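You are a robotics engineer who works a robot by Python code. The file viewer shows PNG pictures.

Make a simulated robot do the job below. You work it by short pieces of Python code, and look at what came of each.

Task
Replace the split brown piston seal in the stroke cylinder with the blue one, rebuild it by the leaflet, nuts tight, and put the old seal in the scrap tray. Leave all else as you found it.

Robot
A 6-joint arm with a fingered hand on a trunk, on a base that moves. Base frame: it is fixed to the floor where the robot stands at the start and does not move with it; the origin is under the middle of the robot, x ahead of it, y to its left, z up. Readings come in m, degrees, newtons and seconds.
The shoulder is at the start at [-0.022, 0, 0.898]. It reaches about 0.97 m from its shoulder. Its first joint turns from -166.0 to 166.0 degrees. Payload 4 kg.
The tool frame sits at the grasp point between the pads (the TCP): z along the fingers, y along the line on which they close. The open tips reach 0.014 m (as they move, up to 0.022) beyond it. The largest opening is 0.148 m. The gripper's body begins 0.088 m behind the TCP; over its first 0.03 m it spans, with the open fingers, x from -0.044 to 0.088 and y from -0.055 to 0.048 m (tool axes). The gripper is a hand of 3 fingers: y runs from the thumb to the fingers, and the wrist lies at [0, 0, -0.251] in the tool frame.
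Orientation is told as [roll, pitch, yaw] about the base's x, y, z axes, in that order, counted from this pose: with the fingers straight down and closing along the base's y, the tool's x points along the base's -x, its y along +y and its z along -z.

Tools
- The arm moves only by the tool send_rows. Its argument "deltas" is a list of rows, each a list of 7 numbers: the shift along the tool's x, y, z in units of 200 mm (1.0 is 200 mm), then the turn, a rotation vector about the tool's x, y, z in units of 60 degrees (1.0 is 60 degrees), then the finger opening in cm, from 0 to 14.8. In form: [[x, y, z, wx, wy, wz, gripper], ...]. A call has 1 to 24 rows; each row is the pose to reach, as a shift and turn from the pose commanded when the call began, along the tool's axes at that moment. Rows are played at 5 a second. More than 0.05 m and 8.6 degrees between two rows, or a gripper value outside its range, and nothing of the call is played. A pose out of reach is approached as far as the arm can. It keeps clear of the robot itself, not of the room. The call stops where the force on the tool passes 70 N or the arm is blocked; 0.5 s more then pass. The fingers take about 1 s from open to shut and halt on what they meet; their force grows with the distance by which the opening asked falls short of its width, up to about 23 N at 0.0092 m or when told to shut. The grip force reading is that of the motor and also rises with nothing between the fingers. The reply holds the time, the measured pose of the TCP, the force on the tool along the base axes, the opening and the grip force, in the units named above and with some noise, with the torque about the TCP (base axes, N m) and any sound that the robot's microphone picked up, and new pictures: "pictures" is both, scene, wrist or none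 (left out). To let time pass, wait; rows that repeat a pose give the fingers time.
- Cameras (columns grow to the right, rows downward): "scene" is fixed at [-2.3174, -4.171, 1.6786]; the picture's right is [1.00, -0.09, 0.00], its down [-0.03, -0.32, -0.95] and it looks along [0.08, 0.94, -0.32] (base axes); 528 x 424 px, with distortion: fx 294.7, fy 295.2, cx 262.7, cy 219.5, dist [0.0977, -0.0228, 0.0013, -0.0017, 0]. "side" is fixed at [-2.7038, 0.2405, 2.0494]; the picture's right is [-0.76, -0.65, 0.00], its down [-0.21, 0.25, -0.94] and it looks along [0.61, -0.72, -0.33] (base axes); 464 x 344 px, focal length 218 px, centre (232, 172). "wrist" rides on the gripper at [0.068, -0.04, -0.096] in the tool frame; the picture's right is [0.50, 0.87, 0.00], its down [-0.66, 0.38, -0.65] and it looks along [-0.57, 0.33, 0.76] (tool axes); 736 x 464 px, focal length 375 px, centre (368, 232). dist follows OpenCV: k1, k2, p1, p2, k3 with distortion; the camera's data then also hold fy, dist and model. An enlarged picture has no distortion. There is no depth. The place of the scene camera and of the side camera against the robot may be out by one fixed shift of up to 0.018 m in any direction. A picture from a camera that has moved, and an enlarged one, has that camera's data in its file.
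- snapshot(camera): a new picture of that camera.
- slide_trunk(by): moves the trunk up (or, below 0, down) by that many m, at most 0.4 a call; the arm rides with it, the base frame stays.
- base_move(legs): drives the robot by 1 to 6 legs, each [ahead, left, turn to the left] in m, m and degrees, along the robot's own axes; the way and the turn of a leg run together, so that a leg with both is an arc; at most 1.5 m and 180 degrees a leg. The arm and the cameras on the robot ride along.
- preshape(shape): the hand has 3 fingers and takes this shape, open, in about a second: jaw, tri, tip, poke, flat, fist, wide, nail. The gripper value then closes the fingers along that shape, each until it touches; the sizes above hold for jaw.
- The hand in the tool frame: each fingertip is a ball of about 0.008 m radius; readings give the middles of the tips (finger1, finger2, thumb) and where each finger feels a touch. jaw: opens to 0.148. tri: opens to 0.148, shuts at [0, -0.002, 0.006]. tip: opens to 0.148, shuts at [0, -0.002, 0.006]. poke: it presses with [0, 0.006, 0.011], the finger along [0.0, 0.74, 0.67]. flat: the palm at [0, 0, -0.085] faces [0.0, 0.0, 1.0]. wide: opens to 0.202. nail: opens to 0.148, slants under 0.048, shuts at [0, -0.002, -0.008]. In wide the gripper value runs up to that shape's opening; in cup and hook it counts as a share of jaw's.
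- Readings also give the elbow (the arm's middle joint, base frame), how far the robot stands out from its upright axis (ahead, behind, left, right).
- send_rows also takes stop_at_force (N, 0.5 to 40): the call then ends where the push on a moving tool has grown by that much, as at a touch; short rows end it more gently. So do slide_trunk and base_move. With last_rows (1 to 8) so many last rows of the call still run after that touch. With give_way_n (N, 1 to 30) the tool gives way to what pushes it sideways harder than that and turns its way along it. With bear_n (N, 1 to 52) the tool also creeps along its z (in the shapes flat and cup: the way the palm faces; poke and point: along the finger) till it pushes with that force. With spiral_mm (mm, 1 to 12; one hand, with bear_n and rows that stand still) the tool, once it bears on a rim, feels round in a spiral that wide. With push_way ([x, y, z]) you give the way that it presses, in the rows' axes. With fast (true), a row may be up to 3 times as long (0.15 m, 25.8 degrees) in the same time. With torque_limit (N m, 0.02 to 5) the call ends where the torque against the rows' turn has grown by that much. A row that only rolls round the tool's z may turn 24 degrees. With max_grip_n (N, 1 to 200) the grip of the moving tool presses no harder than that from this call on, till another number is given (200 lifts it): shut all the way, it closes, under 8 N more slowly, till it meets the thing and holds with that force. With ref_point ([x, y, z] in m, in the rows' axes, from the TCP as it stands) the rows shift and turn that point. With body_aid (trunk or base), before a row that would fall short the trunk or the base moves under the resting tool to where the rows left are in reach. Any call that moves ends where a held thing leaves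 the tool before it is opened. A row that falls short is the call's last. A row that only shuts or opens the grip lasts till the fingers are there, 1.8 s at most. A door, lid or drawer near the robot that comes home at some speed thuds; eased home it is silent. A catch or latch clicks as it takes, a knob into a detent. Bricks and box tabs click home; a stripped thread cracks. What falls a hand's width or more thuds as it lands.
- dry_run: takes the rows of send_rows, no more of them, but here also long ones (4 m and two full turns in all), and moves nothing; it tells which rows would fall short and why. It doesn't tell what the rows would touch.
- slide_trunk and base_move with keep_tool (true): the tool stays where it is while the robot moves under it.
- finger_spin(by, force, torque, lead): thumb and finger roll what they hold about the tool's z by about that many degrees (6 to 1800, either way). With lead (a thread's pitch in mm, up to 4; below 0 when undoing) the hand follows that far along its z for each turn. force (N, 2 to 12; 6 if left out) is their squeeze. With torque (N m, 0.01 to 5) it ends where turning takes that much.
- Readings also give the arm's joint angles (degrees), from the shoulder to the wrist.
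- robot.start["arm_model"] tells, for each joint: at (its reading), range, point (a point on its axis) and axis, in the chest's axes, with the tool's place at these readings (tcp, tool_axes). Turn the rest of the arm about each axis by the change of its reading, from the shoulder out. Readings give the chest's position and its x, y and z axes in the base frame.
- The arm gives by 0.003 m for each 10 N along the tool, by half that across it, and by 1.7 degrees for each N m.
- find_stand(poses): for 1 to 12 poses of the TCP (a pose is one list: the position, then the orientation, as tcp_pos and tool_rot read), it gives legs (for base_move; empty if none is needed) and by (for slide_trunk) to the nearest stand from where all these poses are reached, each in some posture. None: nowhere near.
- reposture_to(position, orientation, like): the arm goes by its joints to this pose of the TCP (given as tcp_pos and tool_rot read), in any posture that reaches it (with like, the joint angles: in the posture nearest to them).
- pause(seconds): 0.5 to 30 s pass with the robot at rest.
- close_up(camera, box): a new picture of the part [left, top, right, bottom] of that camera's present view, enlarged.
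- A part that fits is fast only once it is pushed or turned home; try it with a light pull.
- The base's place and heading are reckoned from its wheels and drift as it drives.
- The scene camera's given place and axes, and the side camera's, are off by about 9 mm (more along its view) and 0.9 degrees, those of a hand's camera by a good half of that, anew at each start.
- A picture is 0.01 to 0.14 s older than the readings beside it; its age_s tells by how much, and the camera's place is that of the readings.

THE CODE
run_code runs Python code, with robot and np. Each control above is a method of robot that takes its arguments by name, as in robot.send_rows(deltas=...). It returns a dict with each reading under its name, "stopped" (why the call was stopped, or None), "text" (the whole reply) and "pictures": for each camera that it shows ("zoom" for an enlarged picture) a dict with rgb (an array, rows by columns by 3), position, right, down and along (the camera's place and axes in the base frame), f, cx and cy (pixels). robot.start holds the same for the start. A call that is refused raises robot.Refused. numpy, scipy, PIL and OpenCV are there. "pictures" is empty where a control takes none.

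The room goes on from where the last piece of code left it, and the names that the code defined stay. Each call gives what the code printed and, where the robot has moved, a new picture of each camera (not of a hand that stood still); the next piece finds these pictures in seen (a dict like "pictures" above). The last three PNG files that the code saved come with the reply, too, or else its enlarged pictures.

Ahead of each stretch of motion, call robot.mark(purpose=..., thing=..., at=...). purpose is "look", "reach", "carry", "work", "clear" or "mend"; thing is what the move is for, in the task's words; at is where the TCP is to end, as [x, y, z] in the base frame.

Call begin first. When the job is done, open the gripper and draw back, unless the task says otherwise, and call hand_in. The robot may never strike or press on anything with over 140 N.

Request:
begin()

```text
The code runs in /workdir/runs/start0.
time_s: 0.0
tcp_pos: [0.0355, -0.3087, 1.133]
tool_rot: [0.0, 0.0, 0.1]
wrist_force: [-0.8, 0.9, 0.1]
wrist_torque: [-0.01, 0.01, -0.02]
width: 0.1478
finger_force: 0.0
shape: jaw
fingertips: [[0.0708, 0.0413, 0.0066], [-0.0714, 0.041, 0.0068], [-0.0004, -0.0814, 0.0061]]
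joint angles: [100.6, -8.2, 0.0, 86.2, 13.8, 104.1, 172.5]
elbow: [0.0691, 0.0136, 1.2613]
trunk travel left (down, up): [-0.054, 0.263]
robot x, y, heading: [-0.0008, -0.002, -0.1]
stands out: [0.26, 0.315, 0.365, 0.4]
chest position: [-0.0509, 0.0011, 0.9058]
chest axes: [[0.972, 0.0, -0.2348], [0.0, 1.0, 0.0], [0.2348, 0.0, 0.972]]
at 0 s; pictures: scene, wrist, side
```

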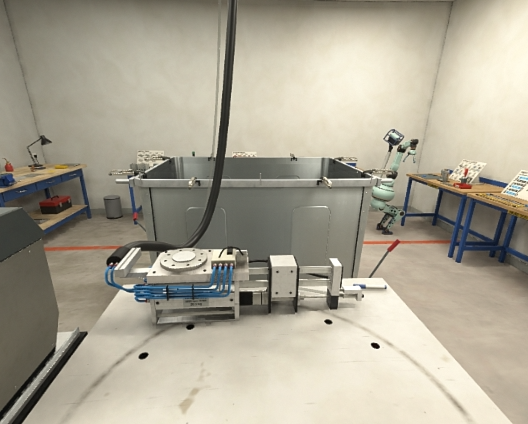

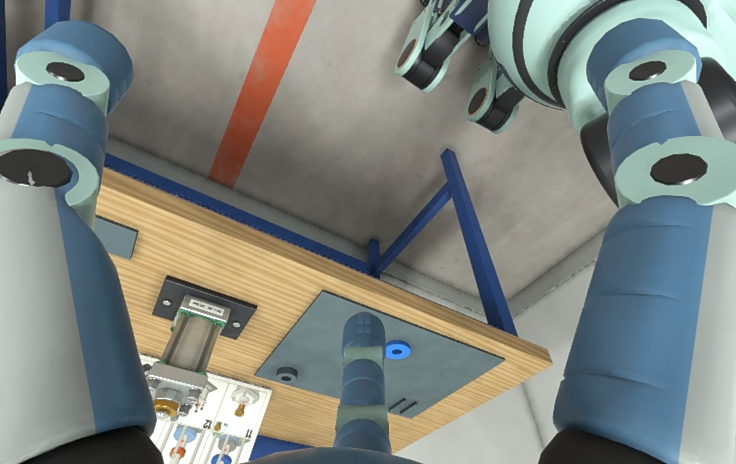

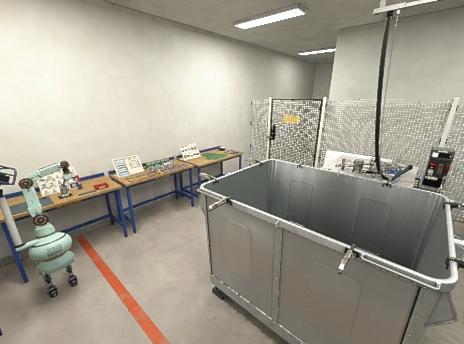

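```python
import json
from PIL import Image
s=robot.start
print(s.keys())
for k,v in s.items():
    if k not in('pictures','text'): print(k,v)
for c,p in s['pictures'].items():
    print(c,{k:(v if k!='rgb' else v.shape) for k,v in p.items()})
r=robot.close_up(camera='side',box=[20,150,130,230])
r=robot.close_up(camera='scene',box=[420,140,528,230])
r=robot.close_up(camera='wrist',box=[120,260,300,464])
```

```text
dict_keys(['stopped', 'text', 'time_s', 'tcp_pos', 'tool_rot', 'wrist_force', 'wrist_torque', 'width', 'finger_force', 'shape', 'fingertips', 'joint angles', 'elbow', 'trunk travel left (down, up)', 'robot x, y, heading', 'stands out', 'chest position', 'chest axes', 'pictures', 'arm_model'])
stopped None
time_s 0.0
tcp_pos [0.0355, -0.3087, 1.133]
tool_rot [0.0, 0.0, 0.1]
wrist_force [-0.8, 0.9, 0.1]
wrist_torque [-0.01, 0.01, -0.02]
width 0.1478
finger_force 0.0
shape jaw
fingertips [[0.0708, 0.0413, 0.0066], [-0.0714, 0.041, 0.0068], [-0.0004, -0.0814, 0.0061]]
joint angles [100.6, -8.2, 0.0, 86.2, 13.8, 104.1, 172.5]
elbow [0.0691, 0.0136, 1.2613]
trunk travel left (down, up) [-0.054, 0.263]
robot x, y, heading [-0.0008, -0.002, -0.1]
stands out [0.26, 0.315, 0.365, 0.4]
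chest position [-0.0509, 0.0011, 0.9058]
chest axes [[0.972, 0.0, -0.2348], [0.0, 1.0, 0.0], [0.2348, 0.0, 0.972]]
arm_model {'at': [100.63, -8.16, 0.0, 86.21, 13.77, 104.07, 172.46], 'range': [[-164.0, 164.0], [-84.0, 118.0], [0.0, 0.0], [2.0, 147.0], [-164.0, 164.0], [-115.0, 115.0], [-172.0, 172.0]], 'point': [[0.03, 0.0, -0.1675], [0.03, 0.0, 0.0], [0.0329, 0.0157, 0.1112], [0.0329, 0.0152, 0.376], [0.0144, -0.0834, 0.4361], [-0.028, -0.3093, 0.4847], [-0.0116, -0.3094, 0.4167]], 'axis': [[0.0, 0.0, -1.0], [0.9828, -0.1844, 0.0], [0.0, 0.0, 0.0], [0.9828, -0.1844, 0.0], [-0.1804, -0.9616, 0.207], [0.9637, -0.1307, 0.2328], [0.2348, -0.0005, -0.9721]], 'slides': [False, False, False, False, False, False, False], 'tcp': [0.0308, -0.3095, 0.2411], 'tool_axes': [[-0.9721, -0.0006, -0.2348], [-0.0004, 1.0, -0.0007], [0.2348, -0.0005, -0.9721]]}
scene {'position': array([-2.3174, -4.171 ,  1.6786]), 'right': array([ 0.9962, -0.0874,  0.    ]), 'down': array([-0.028 , -0.3194, -0.9472]), 'along': array([ 0.0828,  0.9436, -0.3206]), 'f': 294.7, 'cx': 262.7, 'cy': 219.5, 'fy': 295.2, 'dist': array([ 0.0977, -0.0228,  0.0013, -0.0017,  0.    ]), 'model': 'radial', 'age_s': 0.075, 'rgb': (424, 528, 3)}
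wrist {'position': array([-0.0342, -0.3479,  1.2292]), 'right': array([-4.998e-01,  8.661e-01, -5.000e-04]), 'down': array([0.656 , 0.3789, 0.6528]), 'along': array([ 0.5656,  0.326 , -0.7575]), 'f': 374.8, 'cx': 368.0, 'cy': 232.0, 'age_s': 0.05, 'rgb': (464, 736, 3)}
side {'position': array([-2.7038,  0.2405,  2.0494]), 'right': array([-0.761 , -0.6487,  0.    ]), 'down': array([-0.2143,  0.2514, -0.9439]), 'along': array([ 0.6123, -0.7183, -0.3303]), 'f': 218.4, 'cx': 232.0, 'cy': 172.0, 'age_s': 0.062, 'rgb': (344, 464, 3)}
at 0 s; pictures: 002_zoom.png, 003_zoom.png, 004_zoom.png
```

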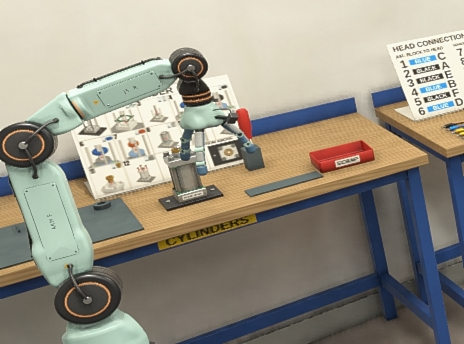

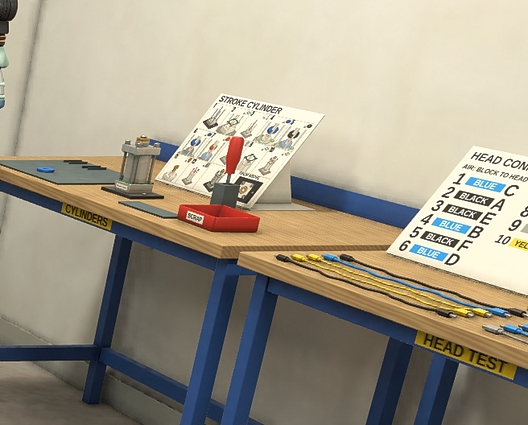

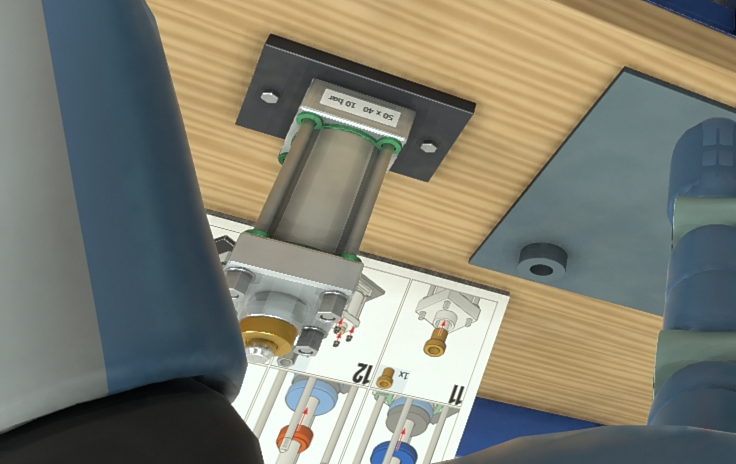

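```python
r=robot.close_up(camera='scene',box=[450,155,490,187])
r=robot.close_up(camera='side',box=[35,165,85,202])
r=robot.close_up(camera='scene',box=[420,160,475,204])
```

```text
at 0 s; pictures: 005_zoom.png, 006_zoom.png, 007_zoom.png
```

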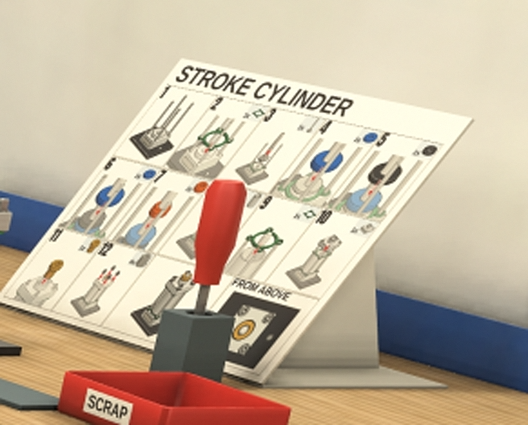

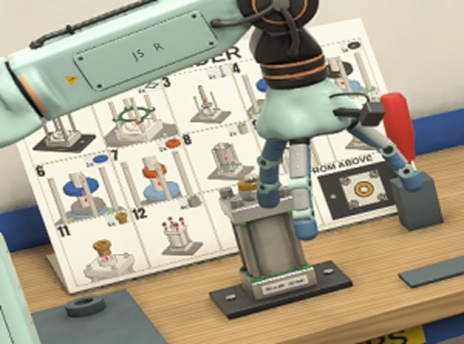

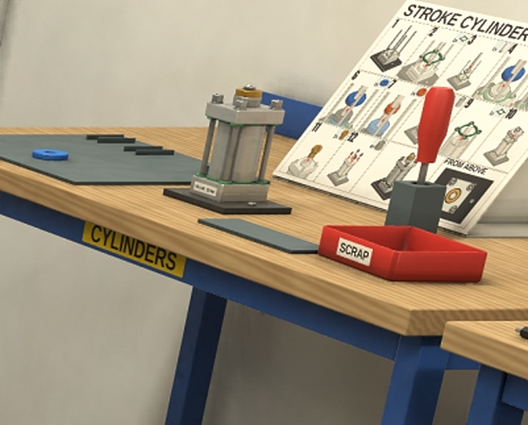

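```python
r=robot.close_up(camera='wrist',box=[240,270,520,446])
r=robot.close_up(camera='wrist',box=[130,350,280,464])
r=robot.close_up(camera='side',box=[55,170,115,215])
```

```text
at 0 s; pictures: 008_zoom.png, 009_zoom.png, 010_zoom.png
```

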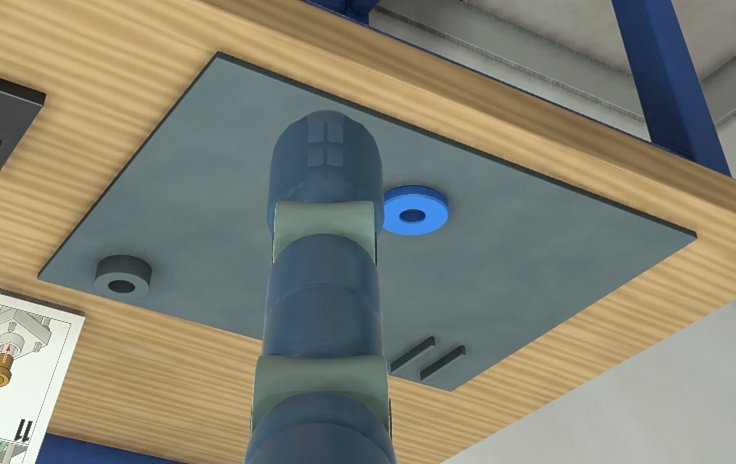

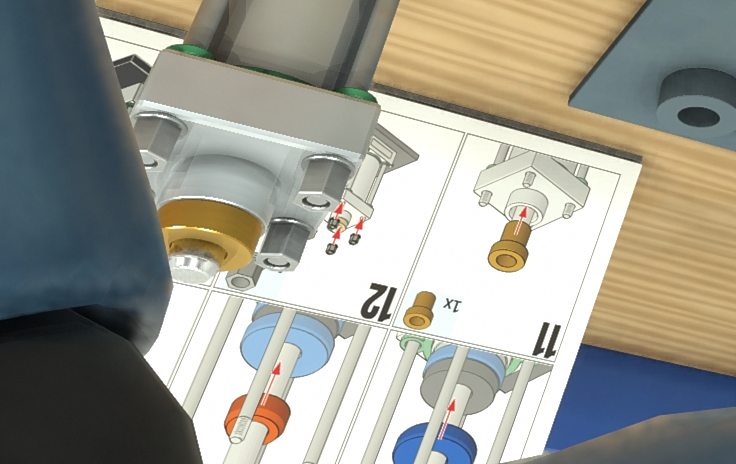

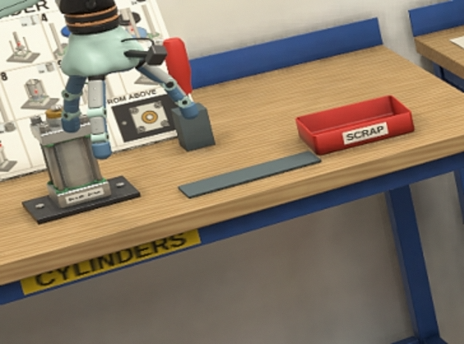

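```python
import cv2
from scipy.spatial.transform import Rotation as Rot
np.set_printoptions(precision=4,suppress=True)
def ray(p,u,v):
    f=p['f']; fy=p.get('fy',f)
    x=(u-p['cx'])/f; y=(v-p['cy'])/fy
    if p.get('dist') is not None and np.any(p['dist']):
        K=np.array([[f,0,p['cx']],[0,fy,p['cy']],[0,0,1]])
        x,y=cv2.undistortPoints(np.array([[[u,v]]],float),K,np.array(p['dist']))[0,0]
    d=p['right']*x+p['down']*y+p['along']
    return np.array(p['position']),d/np.linalg.norm(d)
def onz(p,u,v,z):
    o,d=ray(p,u,v); return o+d*(z-o[2])/d[2]
def proj(p,X):
    X=np.array(X,float)-p['position']
    z=X@p['along']
    return np.stack([p['cx']+p['f']*(X@p['right'])/z,p['cy']+p.get('fy',p['f'])*(X@p['down'])/z],-1)
def tri(rays):
    A=np.zeros((3,3));b=np.zeros(3)
    for o,d in rays:
        M=np.eye(3)-np.outer(d,d);A+=M;b+=M@o
    X=np.linalg.solve(A,b)
    return X,[round(float(np.linalg.norm(np.cross(X-o,d))),4) for o,d in rays]
def zoom(cam,box):
    return robot.close_up(camera=cam,box=box)['pictures']['zoom']
zs=zoom('side',[35,165,85,202]); zc=zoom('scene',[420,160,475,204]); zw=zoom('wrist',[120,260,300,464])
for z in (zs,zc,zw): print({k:v for k,v in z.items() if k!='rgb'})
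W0=robot.start['pictures']['wrist']
# rod top
print(tri([ray(zs,246,182),ray(zc,249,87),ray(zw,260,352)]))
print(tri([ray(zs,246,182),ray(zw,260,352)]))
print(tri([ray(zc,249,87),ray(zw,260,352)]))
# plate front corners
print(tri([ray(zs,219,313),ray(zc,164,189),ray(zw,476,103)]))
print(tri([ray(zs,353,281),ray(zc,223,203),ray(zw,271,35)]))
```

```text
{'position': array([-2.7038,  0.2405,  2.0494]), 'right': array([-0.761 , -0.6487,  0.    ]), 'down': array([-0.2143,  0.2514, -0.9439]), 'along': array([ 0.6123, -0.7183, -0.3303]), 'f': 2026.5, 'cx': 1828.2, 'cy': 65.3, 'age_s': 0.062}
{'position': array([-2.3174, -4.171 ,  1.6786]), 'right': array([ 0.9962, -0.0874,  0.    ]), 'down': array([-0.028 , -0.3194, -0.9472]), 'along': array([ 0.0828,  0.9436, -0.3206]), 'f': 2916.1, 'cx': -1507.5, 'cy': 574.2, 'age_s': 0.075}
{'position': array([-0.0342, -0.3479,  1.2292]), 'right': array([-0.4998,  0.8661, -0.0005]), 'down': array([0.656 , 0.3789, 0.6528]), 'along': array([ 0.5656,  0.326 , -0.7575]), 'f': 852.4, 'cx': 727.4, 'cy': -63.7, 'age_s': 0.05}
(array([ 0.5025, -0.3088,  1.0182]), [0.0193, 0.0077, 0.0235])
(array([ 0.7128, -0.3245,  0.9477]), [0.0011, 0.0011])
(array([ 0.4817, -0.3311,  1.0256]), [0.0078, 0.0078])
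(array([ 0.4578, -0.238 ,  0.8594]), [0.0208, 0.01, 0.025])
(array([ 0.4428, -0.3793,  0.8662]), [0.0163, 0.0042, 0.0186])
at 0 s; pictures: 011_zoom.png, 012_zoom.png, 013_zoom.png
```

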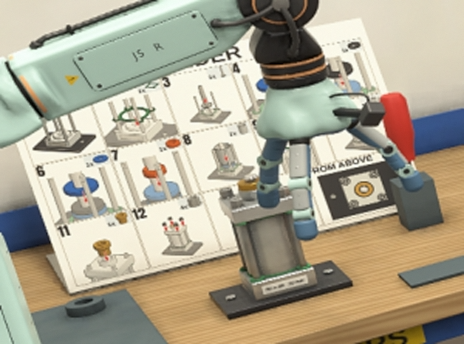

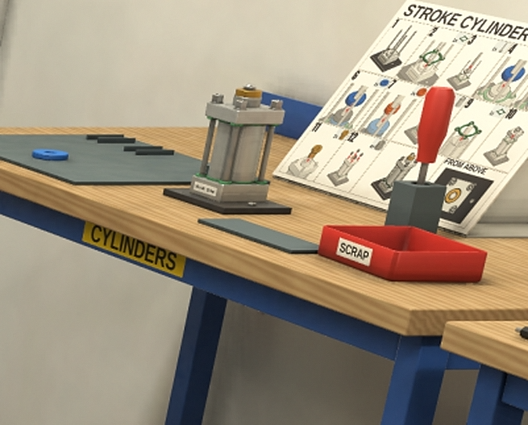

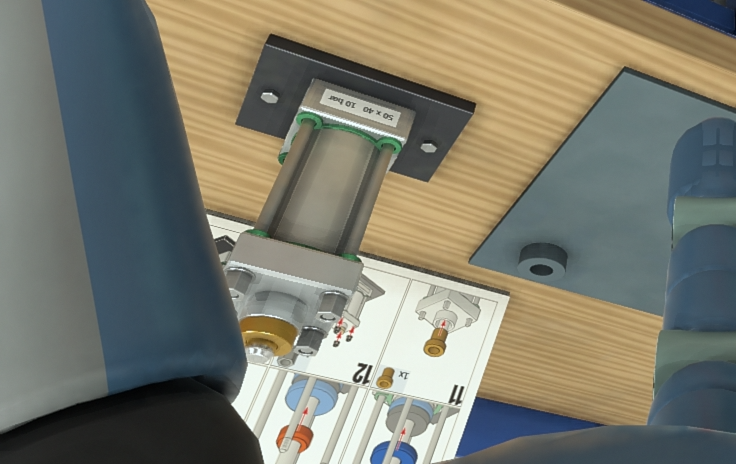

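```python
def Rtool(rot):
    R0=np.array([[-1,0,0],[0,1,0],[0,0,-1.]])
    return Rot.from_euler('xyz',rot,degrees=True).as_matrix()@R0
R=Rtool(s['tool_rot']); P=np.array(s['tcp_pos'])
tips=[P+R@np.array(t) for t in s['fingertips']]
print(tips)
za=zoom('scene',[385,130,430,166]); zb=zoom('side',[52,176,85,200])
print([proj(za,t) for t in tips]); print([proj(zb,t) for t in tips])
```

```text
[array([-0.0354, -0.2675,  1.1264]), array([ 0.1068, -0.2676,  1.1262]), array([ 0.036 , -0.3901,  1.1269])]
[array([254.3493, 361.7615]), array([372.4468, 360.4746]), array([374.5396, 375.4533])]
[array([263.5133, 175.8   ]), array([207.2503, 128.5469]), array([417.7822, 104.6904])]
at 0 s; pictures: 014_zoom.png, 015_zoom.png
```

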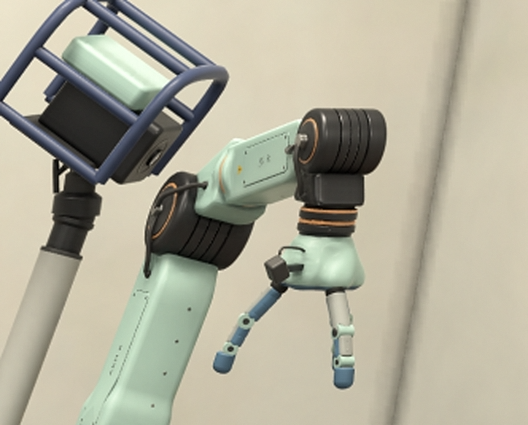

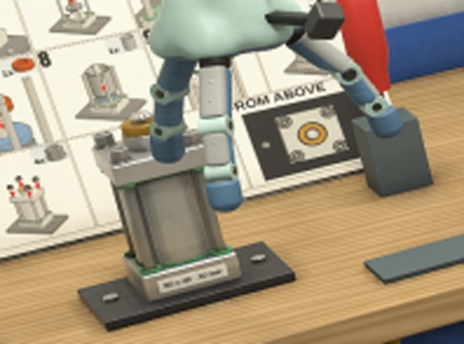

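```python
def corr(z,obs,pts):
    a=np.array([ray(z,*o)[1] for o in obs]).mean(0); a/=np.linalg.norm(a)
    b=np.array([(p-z['position'])/np.linalg.norm(p-z['position']) for p in pts]).mean(0); b/=np.linalg.norm(b)
    return Rot.from_rotvec(np.cross(a,b)).as_matrix()
Cs={'scene':corr(za,[(222,365),(344,379)],[tips[0],tips[2]]),'side':corr(zb,[(226,197),(169,148),(389,125)],tips)}
def fix(z,c):
    z=dict(z)
    for k in('right','down','along'): z[k]=Cs[c]@z[k]
    return z
zs2=fix(zs,'side'); zc2=fix(zc,'scene')
print('rodtop',tri([ray(zs2,246,182),ray(zc2,249,87),ray(zw,260,352)]))
print('plate FL',tri([ray(zs2,219,313),ray(zc2,164,189),ray(zw,476,103)]))
print('plate FR',tri([ray(zs2,353,281),ray(zc2,223,203),ray(zw,271,35)]))
zm=zoom('wrist',[240,270,520,446])
print('blue',tri([ray(zc2,50,153),ray(zm,412,214)]))
print('mat FR',tri([ray(zc2,76,182),ray(zm,218,53)]))
```

```text
rodtop (array([ 0.5244, -0.326 ,  1.0194]), [0.0042, 0.0013, 0.0049])
plate FL (array([ 0.4731, -0.2557,  0.8619]), [0.0105, 0.0022, 0.0116])
plate FR (array([ 0.4607, -0.3977,  0.8668]), [0.0026, 0.0062, 0.007])
blue (array([ 0.4519, -0.0116,  0.8692]), [0.0029, 0.0029])
mat FR (array([ 0.3797, -0.1906,  0.8601]), [0.0037, 0.0037])
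at 0 s; pictures: 016_zoom.png
```

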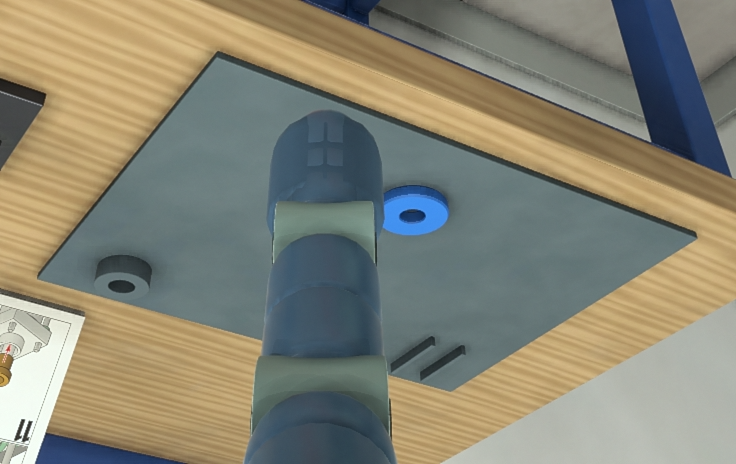

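```python
zt=0.86
for n,uv in dict(matFR=(218,53),matBR=(39,274),matFL=(696,236),matBL=(453,391),ring=(123,283),blue=(412,214),rail1a=(466,350),rail1b=(422,379),rail2a=(435,341),rail2b=(392,371)).items():
    print(n,onz(zm,*uv,zt))
print('edge',onz(W0,110,172,zt),onz(W0,550,360,zt))
print('strip',onz(W0,137,231,zt),onz(W0,131,259,zt))
zr=fix(zoom('side',[55,170,115,215]),'side')
for n,uv in dict(stripBL=(179,187),stripFL=(188,197),stripFR=(322,161),stripBR=(311,152),trayFL=(315,155),trayFR=(413,130),standFL=(187,150),standFR=(215,144)).items():
    print(n,onz(zr,*uv,zt))
for n,uv in dict(stripBR=(316,253),stripFR=(291,253),stripFL=(198,221),trayFL=(320,257),trayFR=(405,278),trayBR=(482,281),matBL=(130,136)).items():
    print(n,onz(zc2,*uv,zt))
a=zoom('scene',[452,162,474,180]); b=zoom('scene',[466,162,488,180]); c=zoom('scene',[450,172,476,191])
```

```text
matFR [ 0.3746 -0.1903  0.86  ]
matBR [ 0.6644 -0.1973  0.86  ]
matFL [0.3839 0.1836 0.86  ]
matBL [0.6765 0.1785 0.86  ]
ring [ 0.6458 -0.139   0.86  ]
blue [ 0.4598 -0.0036  0.86  ]
rail1a [0.6073 0.1439 0.86  ]
rail1b [0.6701 0.1423 0.86  ]
rail2a [0.6068 0.1133 0.86  ]
rail2b [0.67   0.1121 0.86  ]
edge [ 0.3106 -0.4897  0.86  ] [0.3434 0.2568 0.86  ]
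strip [ 0.39   -0.4495  0.86  ] [ 0.4487 -0.449   0.86  ]
stripBL [ 0.4593 -0.4487  0.86  ]
stripFL [ 0.4026 -0.445   0.86  ]
stripFR [ 0.3917 -0.645   0.86  ]
stripBR [ 0.449  -0.6477  0.86  ]
trayFL [ 0.4293 -0.6472  0.86  ]
trayFR [ 0.4154 -0.8054  0.86  ]
standFL [ 0.6268 -0.51    0.86  ]
standFR [ 0.6191 -0.5512  0.86  ]
stripBR [ 0.4105 -0.666   0.86  ]
stripFR [ 0.3778 -0.6631  0.86  ]
stripFL [ 0.3884 -0.4593  0.86  ]
trayFL [ 0.3991 -0.6892  0.86  ]
trayFR [ 0.4222 -0.8138  0.86  ]
trayBR [ 0.5068 -0.8382  0.86  ]
matBL [0.7071 0.173  0.86  ]
at 0 s; pictures: 018_zoom.png, 019_zoom.png, 020_zoom.png
```

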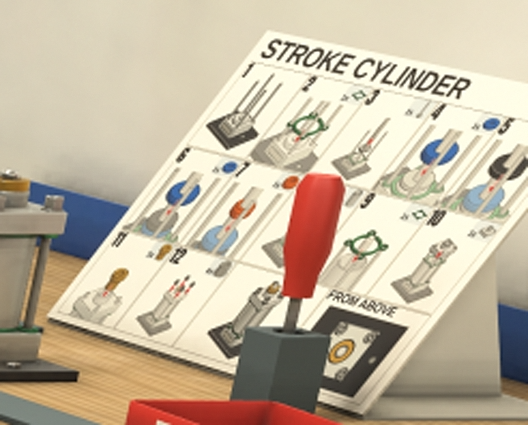

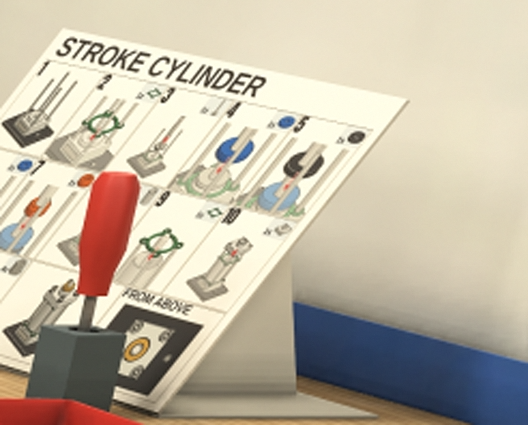

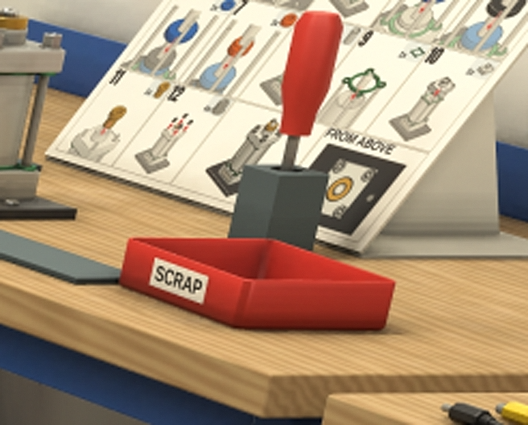

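```python
poses=[[0.52,-0.326,1.12,0,0,-30],[0.52,-0.326,0.90,0,0,-30],[0.645,-0.53,1.08,0,0,-30],[0.645,-0.53,0.98,0,0,-30],[0.47,-0.74,0.92,0,0,-60],[0.46,0.0,0.87,0,0,-30],[0.645,-0.139,0.9,0,0,-30],[0.52,-0.326,1.18,0,0,-30],[0.42,-0.55,0.87,0,0,-30]]
r=robot.find_stand(poses=poses); print(r['text'])
r=robot.find_stand(poses=poses+[[0.64,0.127,0.88,0,0,-30],[0.64,0.0,0.88,0,0,-30]]); print(r['text'])
a=zoom('side',[0,150,130,310]); b=zoom('scene',[370,130,480,240])
```

```text
legs: [[0.225, -0.225, 0.0]]
by: 0.2
legs: [[0.225, -0.225, 0.0]]
by: 0.2
at 0 s; pictures: scene, wrist, side, 023_zoom.png, 024_zoom.png
```

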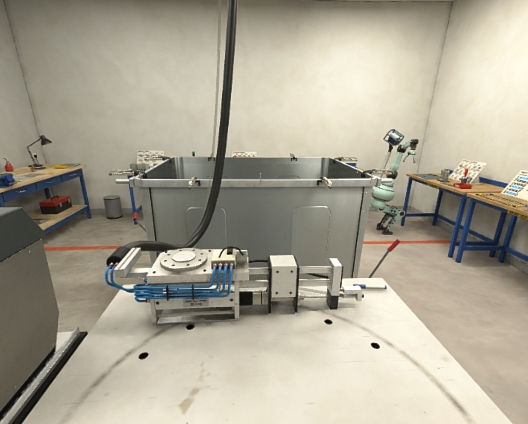

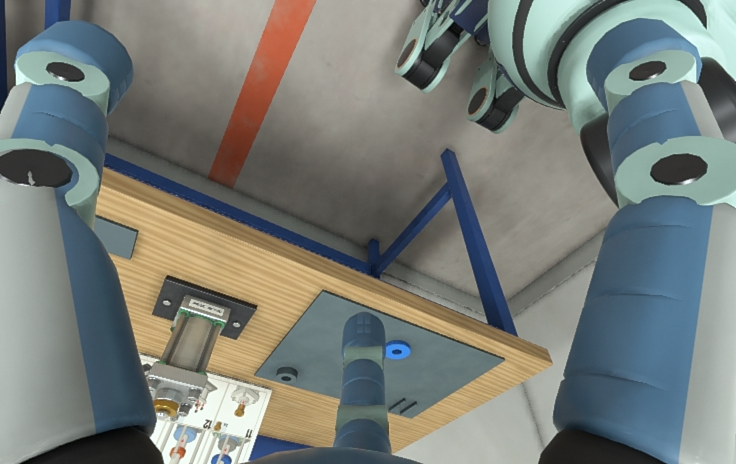

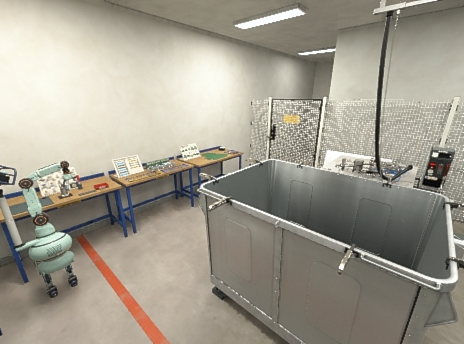

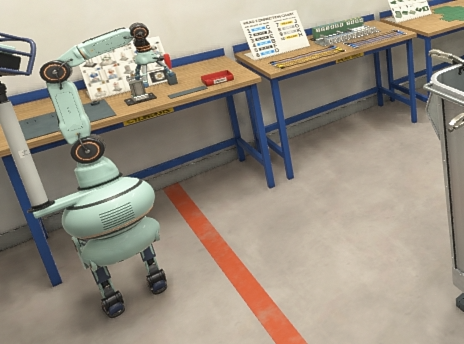

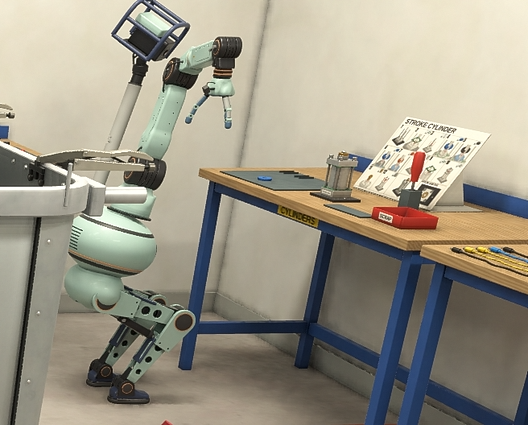

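```python
robot.mark(purpose='reach',thing='stroke cylinder',at=[0.45,-0.33,1.2])
r=robot.slide_trunk(by=0.2); print(r['text'])
```

```text
time_s: 3.0
tcp_pos: [0.0077, -0.3096, 1.3393]
tool_rot: [-0.1, -4.8, 0.1]
wrist_force: [0.3, -0.4, 0.6]
wrist_torque: [0.0, 0.01, 0.0]
width: 0.1478
finger_force: 0.1
shape: jaw
fingertips: [[0.0708, 0.0413, 0.0066], [-0.0714, 0.041, 0.0068], [-0.0004, -0.0814, 0.0061]]
joint angles: [100.6, -8.2, 0.0, 85.9, 13.9, 104.2, 172.5]
elbow: [0.0284, 0.0184, 1.4742]
trunk travel left (down, up): [-0.254, 0.063]
robot x, y, heading: [-0.0009, -0.002, -0.1]
stands out: [0.26, 0.293, 0.365, 0.401]
chest position: [-0.0599, -0.0004, 1.1035]
chest axes: [[0.9883, 0.0, -0.1526], [0.0, 1.0, 0.0], [0.1526, 0.0, 0.9883]]
the hand was carried 0.028 m aside
at 3 s; pictures: scene, wrist, side
```

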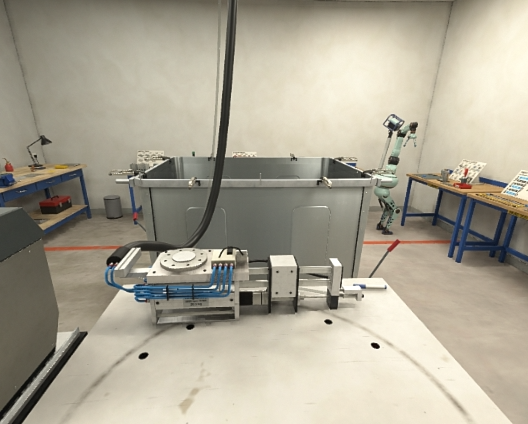

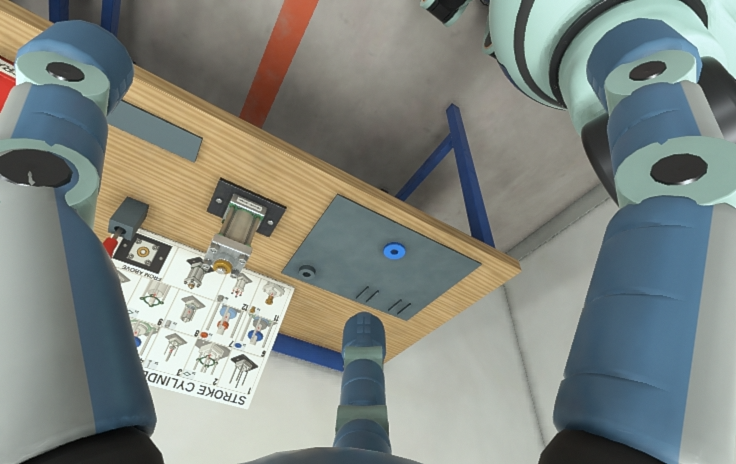

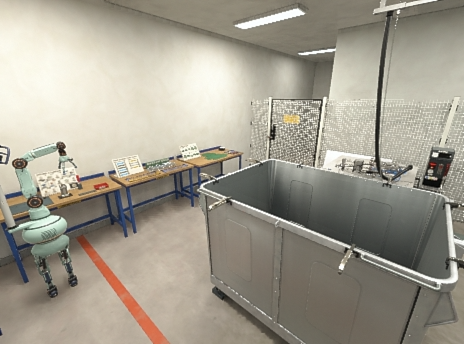

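```python
st=r
def up(z,name,rot=180):
    Image.fromarray(z['rgb']).rotate(rot).save(name)
z1=zoom('wrist',[150,265,310,366]); z2=zoom('wrist',[130,320,290,421]); z3=zoom('wrist',[90,190,260,297])
up(z1,'a.png');up(z2,'b.png');up(z3,'c.png')
```

```text
at 3 s; pictures: a.png, b.png, c.png
```

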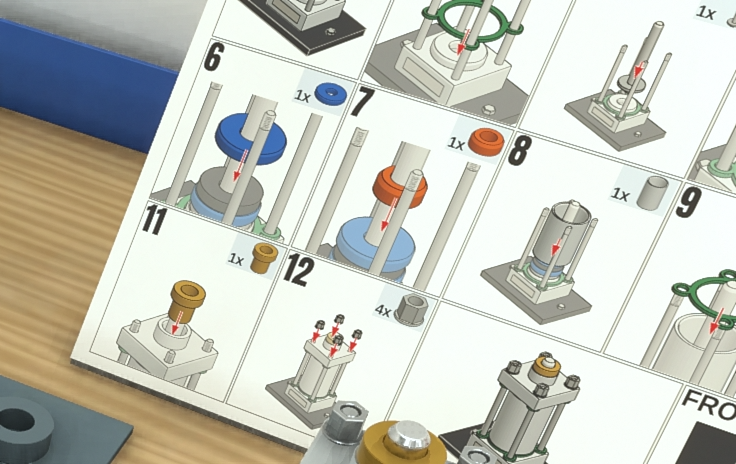

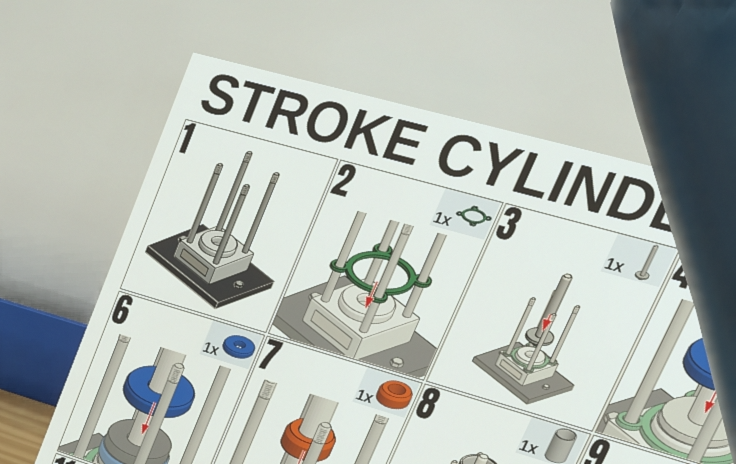

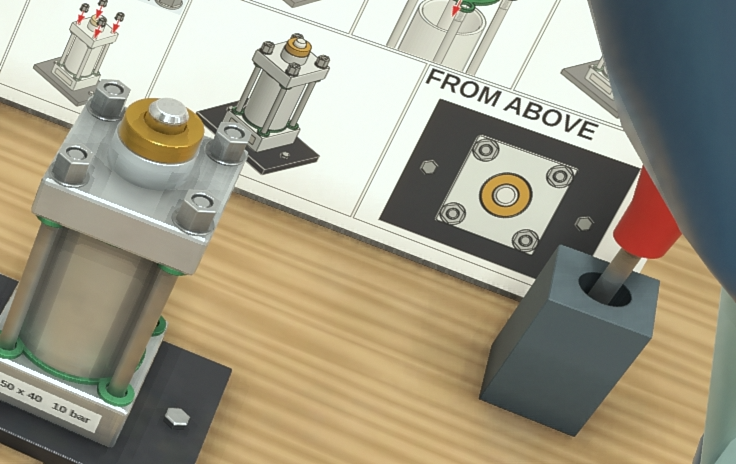

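```python
AM=robot.start['arm_model']
def fk(q,st):
    Rm=np.eye(3); t=np.zeros(3)
    for i in range(7):
        ax=np.array(AM['axis'][i],float)
        if np.linalg.norm(ax)<.1: continue
        ax/=np.linalg.norm(ax)
        Ri=Rot.from_rotvec(ax*np.radians(q[i]-AM['at'][i])).as_matrix(); p=np.array(AM['point'][i])
        ti=p-Ri@p
        t=Rm@ti+t; Rm=Rm@Ri
    P=Rm@np.array(AM['tcp'])+t; Rt=Rm@np.array(AM['tool_axes']).T
    C=np.array(st['chest axes']).T
    return C@P+np.array(st['chest position']),C@Rt
print(fk(st['joint angles'],st),st['tcp_pos'])
from scipy.optimize import least_squares
def ik(P,R,st,q0):
    idx=[0,1,3,4,5,6]
    def f(x):
        q=np.zeros(7);q[idx]=x;p,r=fk(q,st)
        return np.r_[p-P,0.2*Rot.from_matrix(r@R.T).as_rotvec()]
    o=least_squares(f,np.array(q0,float)[idx]); q=np.zeros(7);q[idx]=o.x
    return q.round(0),round(float(np.linalg.norm(o.fun)),4)
for bx,by in[(0.1,-0.33),(0.15,-0.33),(0.2,-0.3)]:
    s2=dict(st); s2['chest position']=np.array(st['chest position'])+[bx,by,0]
    print(bx,by)
    for p in poses+[[0.64,0.127,0.88,0,0,-30]]:
        print(p,ik(np.array(p[:3]),Rtool(p[3:]),s2,[0,30,0,60,0,70,-58]))
b=zoom('scene',[370,115,490,240])
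```

```text
(array([ 0.0083, -0.31  ,  1.339 ]), array([[-0.9964, -0.002 ,  0.0851],
       [-0.0024,  1.    , -0.0042],
       [-0.0851, -0.0045, -0.9964]])) [0.0077, -0.3096, 1.3393]
0.1 -0.33
[0.52, -0.326, 1.12, 0, 0, -30] (array([ -1.,   3.,   0.,  99.,  -0.,  69., -59.]), 0.0)
[0.52, -0.326, 0.9, 0, 0, -30] (array([ -1.,  20.,   0., 115.,  -0.,  36., -59.]), 0.0)
[0.645, -0.53, 1.08, 0, 0, -30] (array([ 21.,  30.,   0.,  64.,   3.,  78., -81.]), 0.0)
[0.645, -0.53, 0.98, 0, 0, -30] (array([ 20.,  34.,   0.,  73.,   3.,  64., -81.]), 0.0)
[0.47, -0.74, 0.92, 0, 0, -60] (array([ 47.,  36.,   0.,  86.,   8.,  52., -81.]), 0.0)
[0.46, 0.0, 0.87, 0, 0, -30] (array([-41.,  32.,   0., 102.,  -9.,  39., -12.]), 0.0)
[0.645, -0.139, 0.9, 0, 0, -30] (array([-19.,  40.,   0.,  78.,  -3.,  54., -39.]), 0.0)
[0.52, -0.326, 1.18, 0, 0, -30] (array([ -1.,   1.,   0.,  91.,  -0.,  79., -59.]), 0.0)
[0.42, -0.55, 0.87, 0, 0, -30] (array([  33.,   22.,    0.,  122.,   10.,   29., -101.]), 0.0)
[0.64, 0.127, 0.88, 0, 0, -30] (array([-39.,  75.,   0.,  12.,  -6.,  85., -21.]), 0.0048)
0.15 -0.33
[0.52, -0.326, 1.12, 0, 0, -30] (array([ -1.,  -4.,   0., 108.,  -0.,  67., -59.]), 0.0)
[0.52, -0.326, 0.9, 0, 0, -30] (array([ -1.,  15.,   0., 124.,  -0.,  32., -59.]), 0.0)
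[0.645, -0.53, 1.08, 0, 0, -30] (array([ 22.,  22.,   0.,  78.,   4.,  72., -83.]), 0.0)
[0.645, -0.53, 0.98, 0, 0, -30] (array([ 22.,  27.,   0.,  86.,   4.,  58., -84.]), 0.0)
[0.47, -0.74, 0.92, 0, 0, -60] (array([ 51.,  32.,   0.,  95.,   9.,  48., -86.]), 0.0)
[0.46, 0.0, 0.87, 0, 0, -30] (array([-45.,  29.,   0., 110., -11.,  35.,  -7.]), 0.0)
[0.645, -0.139, 0.9, 0, 0, -30] (array([-21.,  33.,   0.,  90.,  -4.,  48., -37.]), 0.0)
[0.52, -0.326, 1.18, 0, 0, -30] (array([ -1.,  -6.,   0., 100.,  -0.,  77., -59.]), 0.0)
[0.42, -0.55, 0.87, 0, 0, -30] (array([  37.,   18.,    0.,  130.,   13.,   25., -108.]), 0.0)
[0.64, 0.127, 0.88, 0, 0, -30] (array([-42.,  59.,   0.,  46.,  -6.,  69., -16.]), 0.0)
0.2 -0.3
[0.52, -0.326, 1.12, 0, 0, -30] (array([  5., -12.,   0., 117.,   1.,  66., -65.]), 0.0)
[0.52, -0.326, 0.9, 0, 0, -30] (array([  4.,  10.,   0., 134.,   1.,  27., -66.]), 0.0)
[0.645, -0.53, 1.08, 0, 0, -30] (array([ 28.,  17.,   0.,  87.,   4.,  69., -89.]), 0.0)
[0.645, -0.53, 0.98, 0, 0, -30] (array([ 27.,  23.,   0.,  95.,   5.,  55., -90.]), 0.0)
[0.47, -0.74, 0.92, 0, 0, -60] (array([ 57.,  32.,   0.,  96.,  10.,  48., -93.]), 0.0)
[0.46, 0.0, 0.87, 0, 0, -30] (array([-47.,  24.,   0., 122., -13.,  29.,  -2.]), 0.0)
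[0.645, -0.139, 0.9, 0, 0, -30] (array([-19.,  26.,   0., 104.,  -4.,  41., -38.]), 0.0)
[0.52, -0.326, 1.18, 0, 0, -30] (array([  5., -14.,   0., 108.,   1.,  76., -65.]), 0.0)
[0.42, -0.55, 0.87, 0, 0, -30] (array([  46.,   18.,    0.,  134.,   16.,   23., -120.]), 0.0)
[0.64, 0.127, 0.88, 0, 0, -30] (array([-43.,  48.,   0.,  69.,  -7.,  57., -14.]), 0.0)
at 3 s; pictures: 031_zoom.png
```

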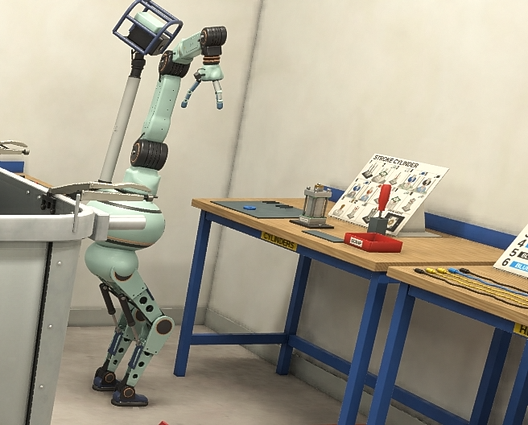

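```python
PICS={'w0':W0,'w1':seen['wrist']}
robot.mark(purpose='reach',thing='stroke cylinder',at=[0.148,-0.59,1.339])
r=robot.base_move(legs=[[0.14,-0.28,0]]); print(r['text']); st=r
```

```text
time_s: 6.4
tcp_pos: [0.1472, -0.5903, 1.3403]
tool_rot: [-0.1, -4.8, 0.2]
wrist_force: [0.4, 0.0, 0.3]
wrist_torque: [0.01, -0.01, 0.01]
width: 0.1478
finger_force: 0.1
shape: jaw
fingertips: [[0.0708, 0.0413, 0.0066], [-0.0714, 0.041, 0.0068], [-0.0004, -0.0814, 0.0061]]
joint angles: [100.6, -8.2, 0.0, 85.8, 13.9, 104.3, 172.5]
elbow: [0.1679, -0.264, 1.4719]
trunk travel left (down, up): [-0.251, 0.066]
robot x, y, heading: [0.1382, -0.28, 0.3]
stands out: [0.26, 0.292, 0.365, 0.401]
chest position: [0.0768, -0.28, 1.1038]
chest axes: [[0.9882, 0.0029, -0.1533], [-0.0029, 1.0, 0.0002], [0.1533, 0.0003, 0.9882]]
at 6 s; pictures: scene, wrist, side
```

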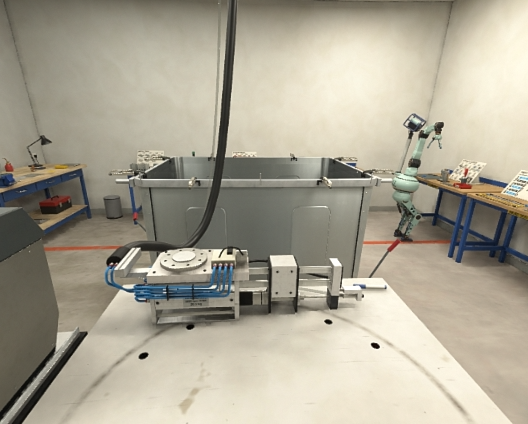

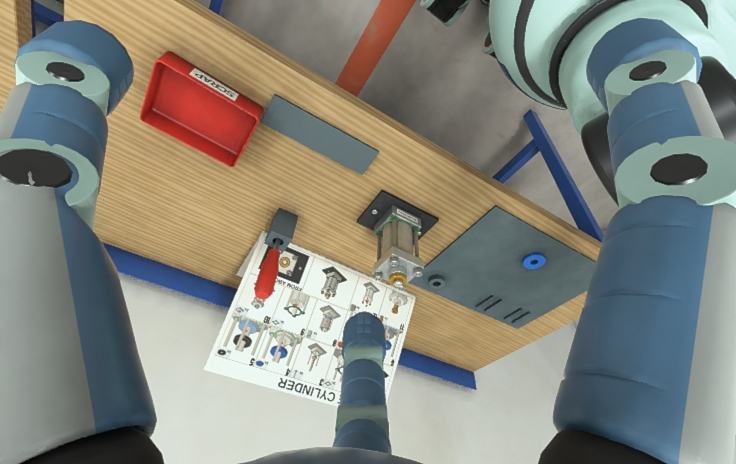

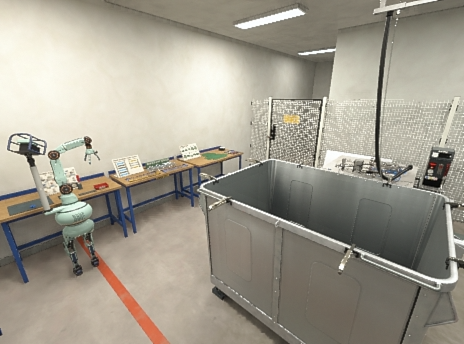

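```python
PICS['w2']=seen['wrist']
z4=zoom('wrist',[205,280,345,380]); z5=zoom('wrist',[210,200,370,312]); z6=zoom('wrist',[330,185,490,305])
PICS['z5']=z5;PICS['z6']=z6
up(z4,'a.png');up(z5,'b.png',0);up(z6,'c.png',0)
```

```text
at 6 s; pictures: a.png, b.png, c.png
```

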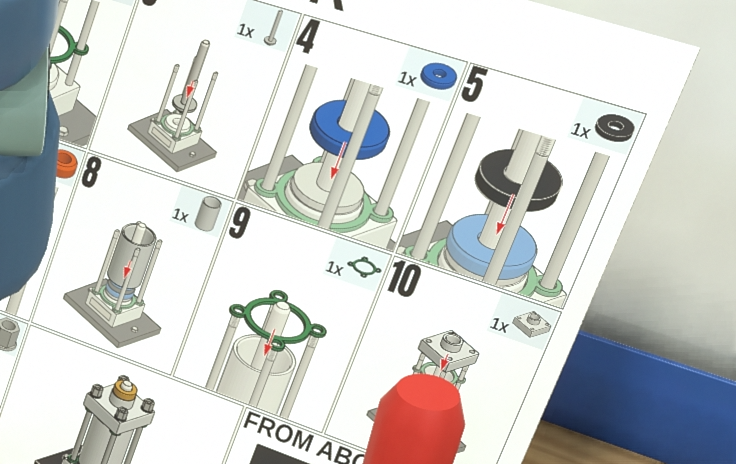

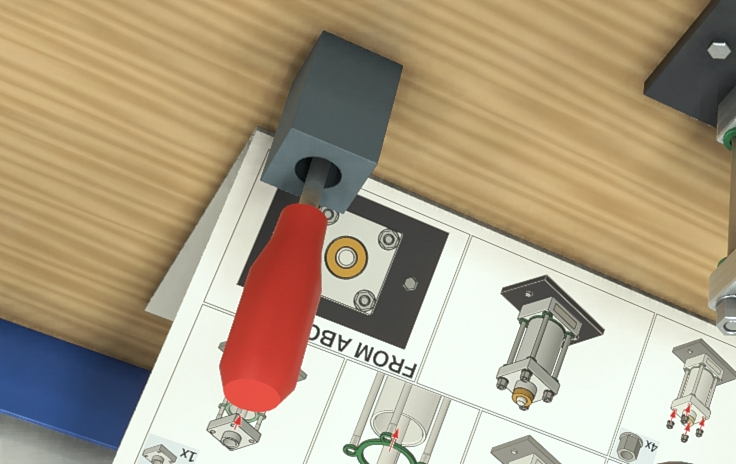

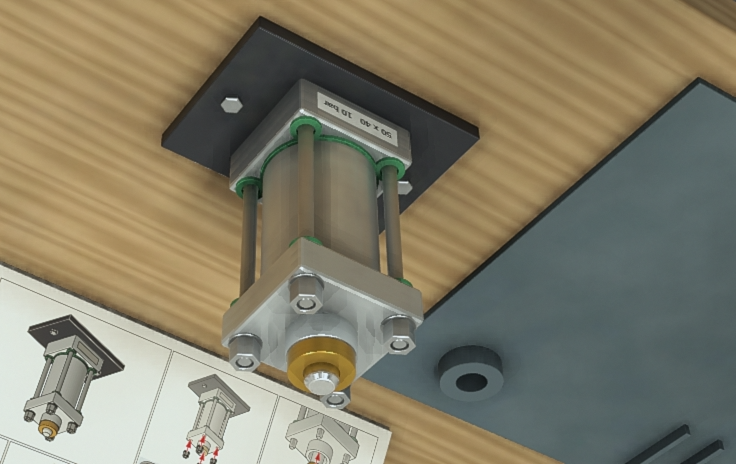

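```python
def fl(u,v): return (735-u,463-v)
obs={
'rodtop':[(zw,(259,355)),(z3,fl(170,110)),(z6,(322,386))],
'nFR':[(z3,fl(197,205)),(z6,(307,301))],
'nFL':[(zw,(327,312)),(z3,fl(75,160)),(z6,(401,342))],
'nBR':[(z3,fl(232,137)),(z6,(245,359))],
'nBL':[(zw,(307,349)),(z3,fl(114,92)),(z6,(338,399))],
'boltR':[(zw,(268,98)),(z3,fl(177,415)),(z6,(232,105))],
'plFR':[(zw,(269,41)),(z6,(260,22))],
'plFL':[(zw,(475,111)),(z6,(479,135))],
'standFL':[(z3,fl(546,306)),(z5,(376,165))],
'standBL':[(z3,fl(559,246)),(z5,(344,212))],
'standFR':[(z3,fl(653,332)),(z5,(294,130))],
'standFRb':[(z3,fl(573,435)),(z5,(325,31))],
'hole':[(z3,fl(606,289)),(z5,(318,172))],
'ring':[(zw,(541,269)),(z6,(472,382))],
}
for k,o in obs.items(): print(k,tri([ray(p,*uv) for p,uv in o]))
o,d=ray(z5,252,394)
for z in (1.03,1.04,1.05,1.06,1.07): print(onz(z5,252,394,z))
```

```text
rodtop (array([ 0.5159, -0.3316,  1.0233]), [0.0011, 0.0013, 0.0007])
nFR (array([ 0.4885, -0.357 ,  1.0044]), [0.0001, 0.0001])
nFL (array([ 0.4876, -0.3066,  1.0052]), [0.0008, 0.0005, 0.001])
nBR (array([ 0.5388, -0.3592,  1.0053]), [0.0001, 0.0001])
nBL (array([ 0.5391, -0.3071,  1.0062]), [0.0012, 0.0015, 0.0007])
boltR (array([ 0.5125, -0.3874,  0.8685]), [0.0004, 0.0009, 0.0006])
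plFR (array([ 0.4648, -0.3994,  0.859 ]), [0.001, 0.001])
plFL (array([ 0.4666, -0.2613,  0.8603]), [0.0006, 0.0006])
standFL (array([ 0.6192, -0.5128,  0.9215]), [0.0018, 0.0018])
standBL (array([ 0.6598, -0.5132,  0.9238]), [0.0002, 0.0002])
standFR (array([ 0.6151, -0.5544,  0.9278]), [0.0009, 0.0009])
standFRb (array([ 0.6161, -0.5548,  0.8563]), [0.0004, 0.0004])
hole (array([ 0.638 , -0.5346,  0.9253]), [0.0003, 0.0003])
ring (array([ 0.6259, -0.1459,  0.8732]), [0.0004, 0.0004])
[ 0.6744 -0.5285  1.03  ]
[ 0.6593 -0.531   1.04  ]
[ 0.6443 -0.5335  1.05  ]
[ 0.6292 -0.5361  1.06  ]
[ 0.6141 -0.5386  1.07  ]
at 6 s; pictures: none, as the robot has not moved
```

```python
LOG=[]
def upd(r):
    global st
    st=r; LOG.append({k:v for k,v in r.items() if k!='pictures'}); return r
def pose(): return np.array(st['tcp_pos'],float),Rtool(st['tool_rot'])
def yaw_now(): return st['tool_rot'][2]
GRIP=14.8
def brief(r):
    keys=['time_s','tcp_pos','tool_rot','wrist_force','wrist_torque','width','finger_force','joint angles']
    std=set(keys+['shape','fingertips','elbow','trunk travel left (down, up)','robot x, y, heading','stands out','chest position','chest axes'])
    print(' '.join(f"{k}={r.get(k)}" for k in keys))
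    ex=[l for l in r['text'].split('\n') if l.split(':')[0] not in std]
    if ex: print('   >>',' | '.join(ex))
    if r.get('stopped'): print('   STOPPED',r['stopped'])
def mkrows(wps,step=0.04,astep=8.0,rad=0.03,ease=True,start=None,nmin=1):
    """wps: list of (pos, yaw or None or rpy, grip or None); yaw is unwrapped near the previous one. Corners are rounded."""
    P0,R0=start if start else pose()
    rpy=Rot.from_matrix(R0@np.diag([-1,1,-1.])).as_euler('xyz',degrees=True)
    K=[np.r_[P0,rpy,GRIP]]
    for w in wps:
        p=np.array(w[0],float); y=w[1] if len(w)>1 else None; g=w[2] if len(w)>2 else None
        if y is None: a=K[-1][3:6].copy()
        else:
            a=np.array([0,0,y],float) if np.isscalar(y) else np.array(y,float)
            a[2]=K[-1][5]+(a[2]-K[-1][5]+180)%360-180
        K.append(np.r_[p,a,K[-1][6] if g is None else g])
    K=np.array(K)
    pts=[K[0]]
    for i in range(1,len(K)-1):
        l0=np.linalg.norm(K[i,:3]-K[i-1,:3]); l1=np.linalg.norm(K[i+1,:3]-K[i,:3])
        d=min(rad,0.45*l0,0.45*l1)
        if d<1e-4: pts.append(K[i]); continue
        A=K[i]+(K[i-1]-K[i])*d/l0; B=K[i]+(K[i+1]-K[i])*d/l1
        for t in np.linspace(0,1,9): pts.append((1-t)**2*A+2*t*(1-t)*K[i]+t*t*B)
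    pts.append(K[-1]); pts=np.array(pts); D=np.diff(pts,axis=0)
    c=np.maximum(np.linalg.norm(D[:,:3],axis=1)/step,np.linalg.norm(D[:,3:6],axis=1)/astep)+1e-9
    S=np.r_[0,np.cumsum(c)]; L=S[-1]
    n=max(nmin,int(np.ceil(L)))
    if ease and L>2.5 and L+1.2<=24:
        n=int(np.ceil(L+1.1)); w=np.ones(n); w[0]=0.55; w[-1]=0.35
    else: w=np.ones(n)
    ss=np.cumsum(w)/w.sum()*L
    rows=[]
    for x in ss:
        k=np.array([np.interp(x,S,pts[:,j]) for j in range(7)])
        rows.append(list(R0.T@(k[:3]-P0)/0.2)+list(Rot.from_matrix(R0.T@Rtool(k[3:6])).as_rotvec()/np.radians(60))+[float(np.clip(k[6],0,14.8))])
    return [[float(x) for x in r] for r in rows]
def send(rows,quiet=False,**kw):
    global GRIP
    r=upd(robot.send_rows(deltas=rows,**kw)); GRIP=rows[-1][6]
    if not quiet: brief(r)
    return r
def go(wps,step=0.04,astep=8.0,rad=0.03,hold=0,nmin=1,**kw):
    rows=mkrows(wps,step,astep,rad,nmin=nmin); rows+= [rows[-1]]*hold
    return send(rows,**kw)
def wz(box,name=None):
    z=zoom('wrist',[float(b) for b in box]); z=dict(z); z['tcp']=pose(); z['box']=box
    if name: PICS[name]=z
    return z
def snap(name=None):
    z=dict(robot.snapshot(camera='wrist')['pictures']['wrist']); z['tcp']=pose()
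    if name: PICS[name]=z
    return z
def around(X,half,name=None,p=None):
    p=p or snap(); u,v=proj(p,X); h=half*464/736
    u=min(max(u,half),736-half); v=min(max(v,h),464-h)
    return wz([round(u-half),round(v-h),round(u+half),round(v+h)],name)
rows=mkrows([([0.33,-0.56,1.28],50),([0.50,-0.47,1.17],105)],rad=0.1)
print(len(rows)); print(robot.dry_run(deltas=rows)['text'])
```

```text
15
every row is in reach
fingertips at the last pose, as now bent (base frame): [[0.478, -0.549, 1.164], [0.442, -0.412, 1.163], [0.579, -0.448, 1.164]]
at 6 s; pictures: scene, wrist, side
```

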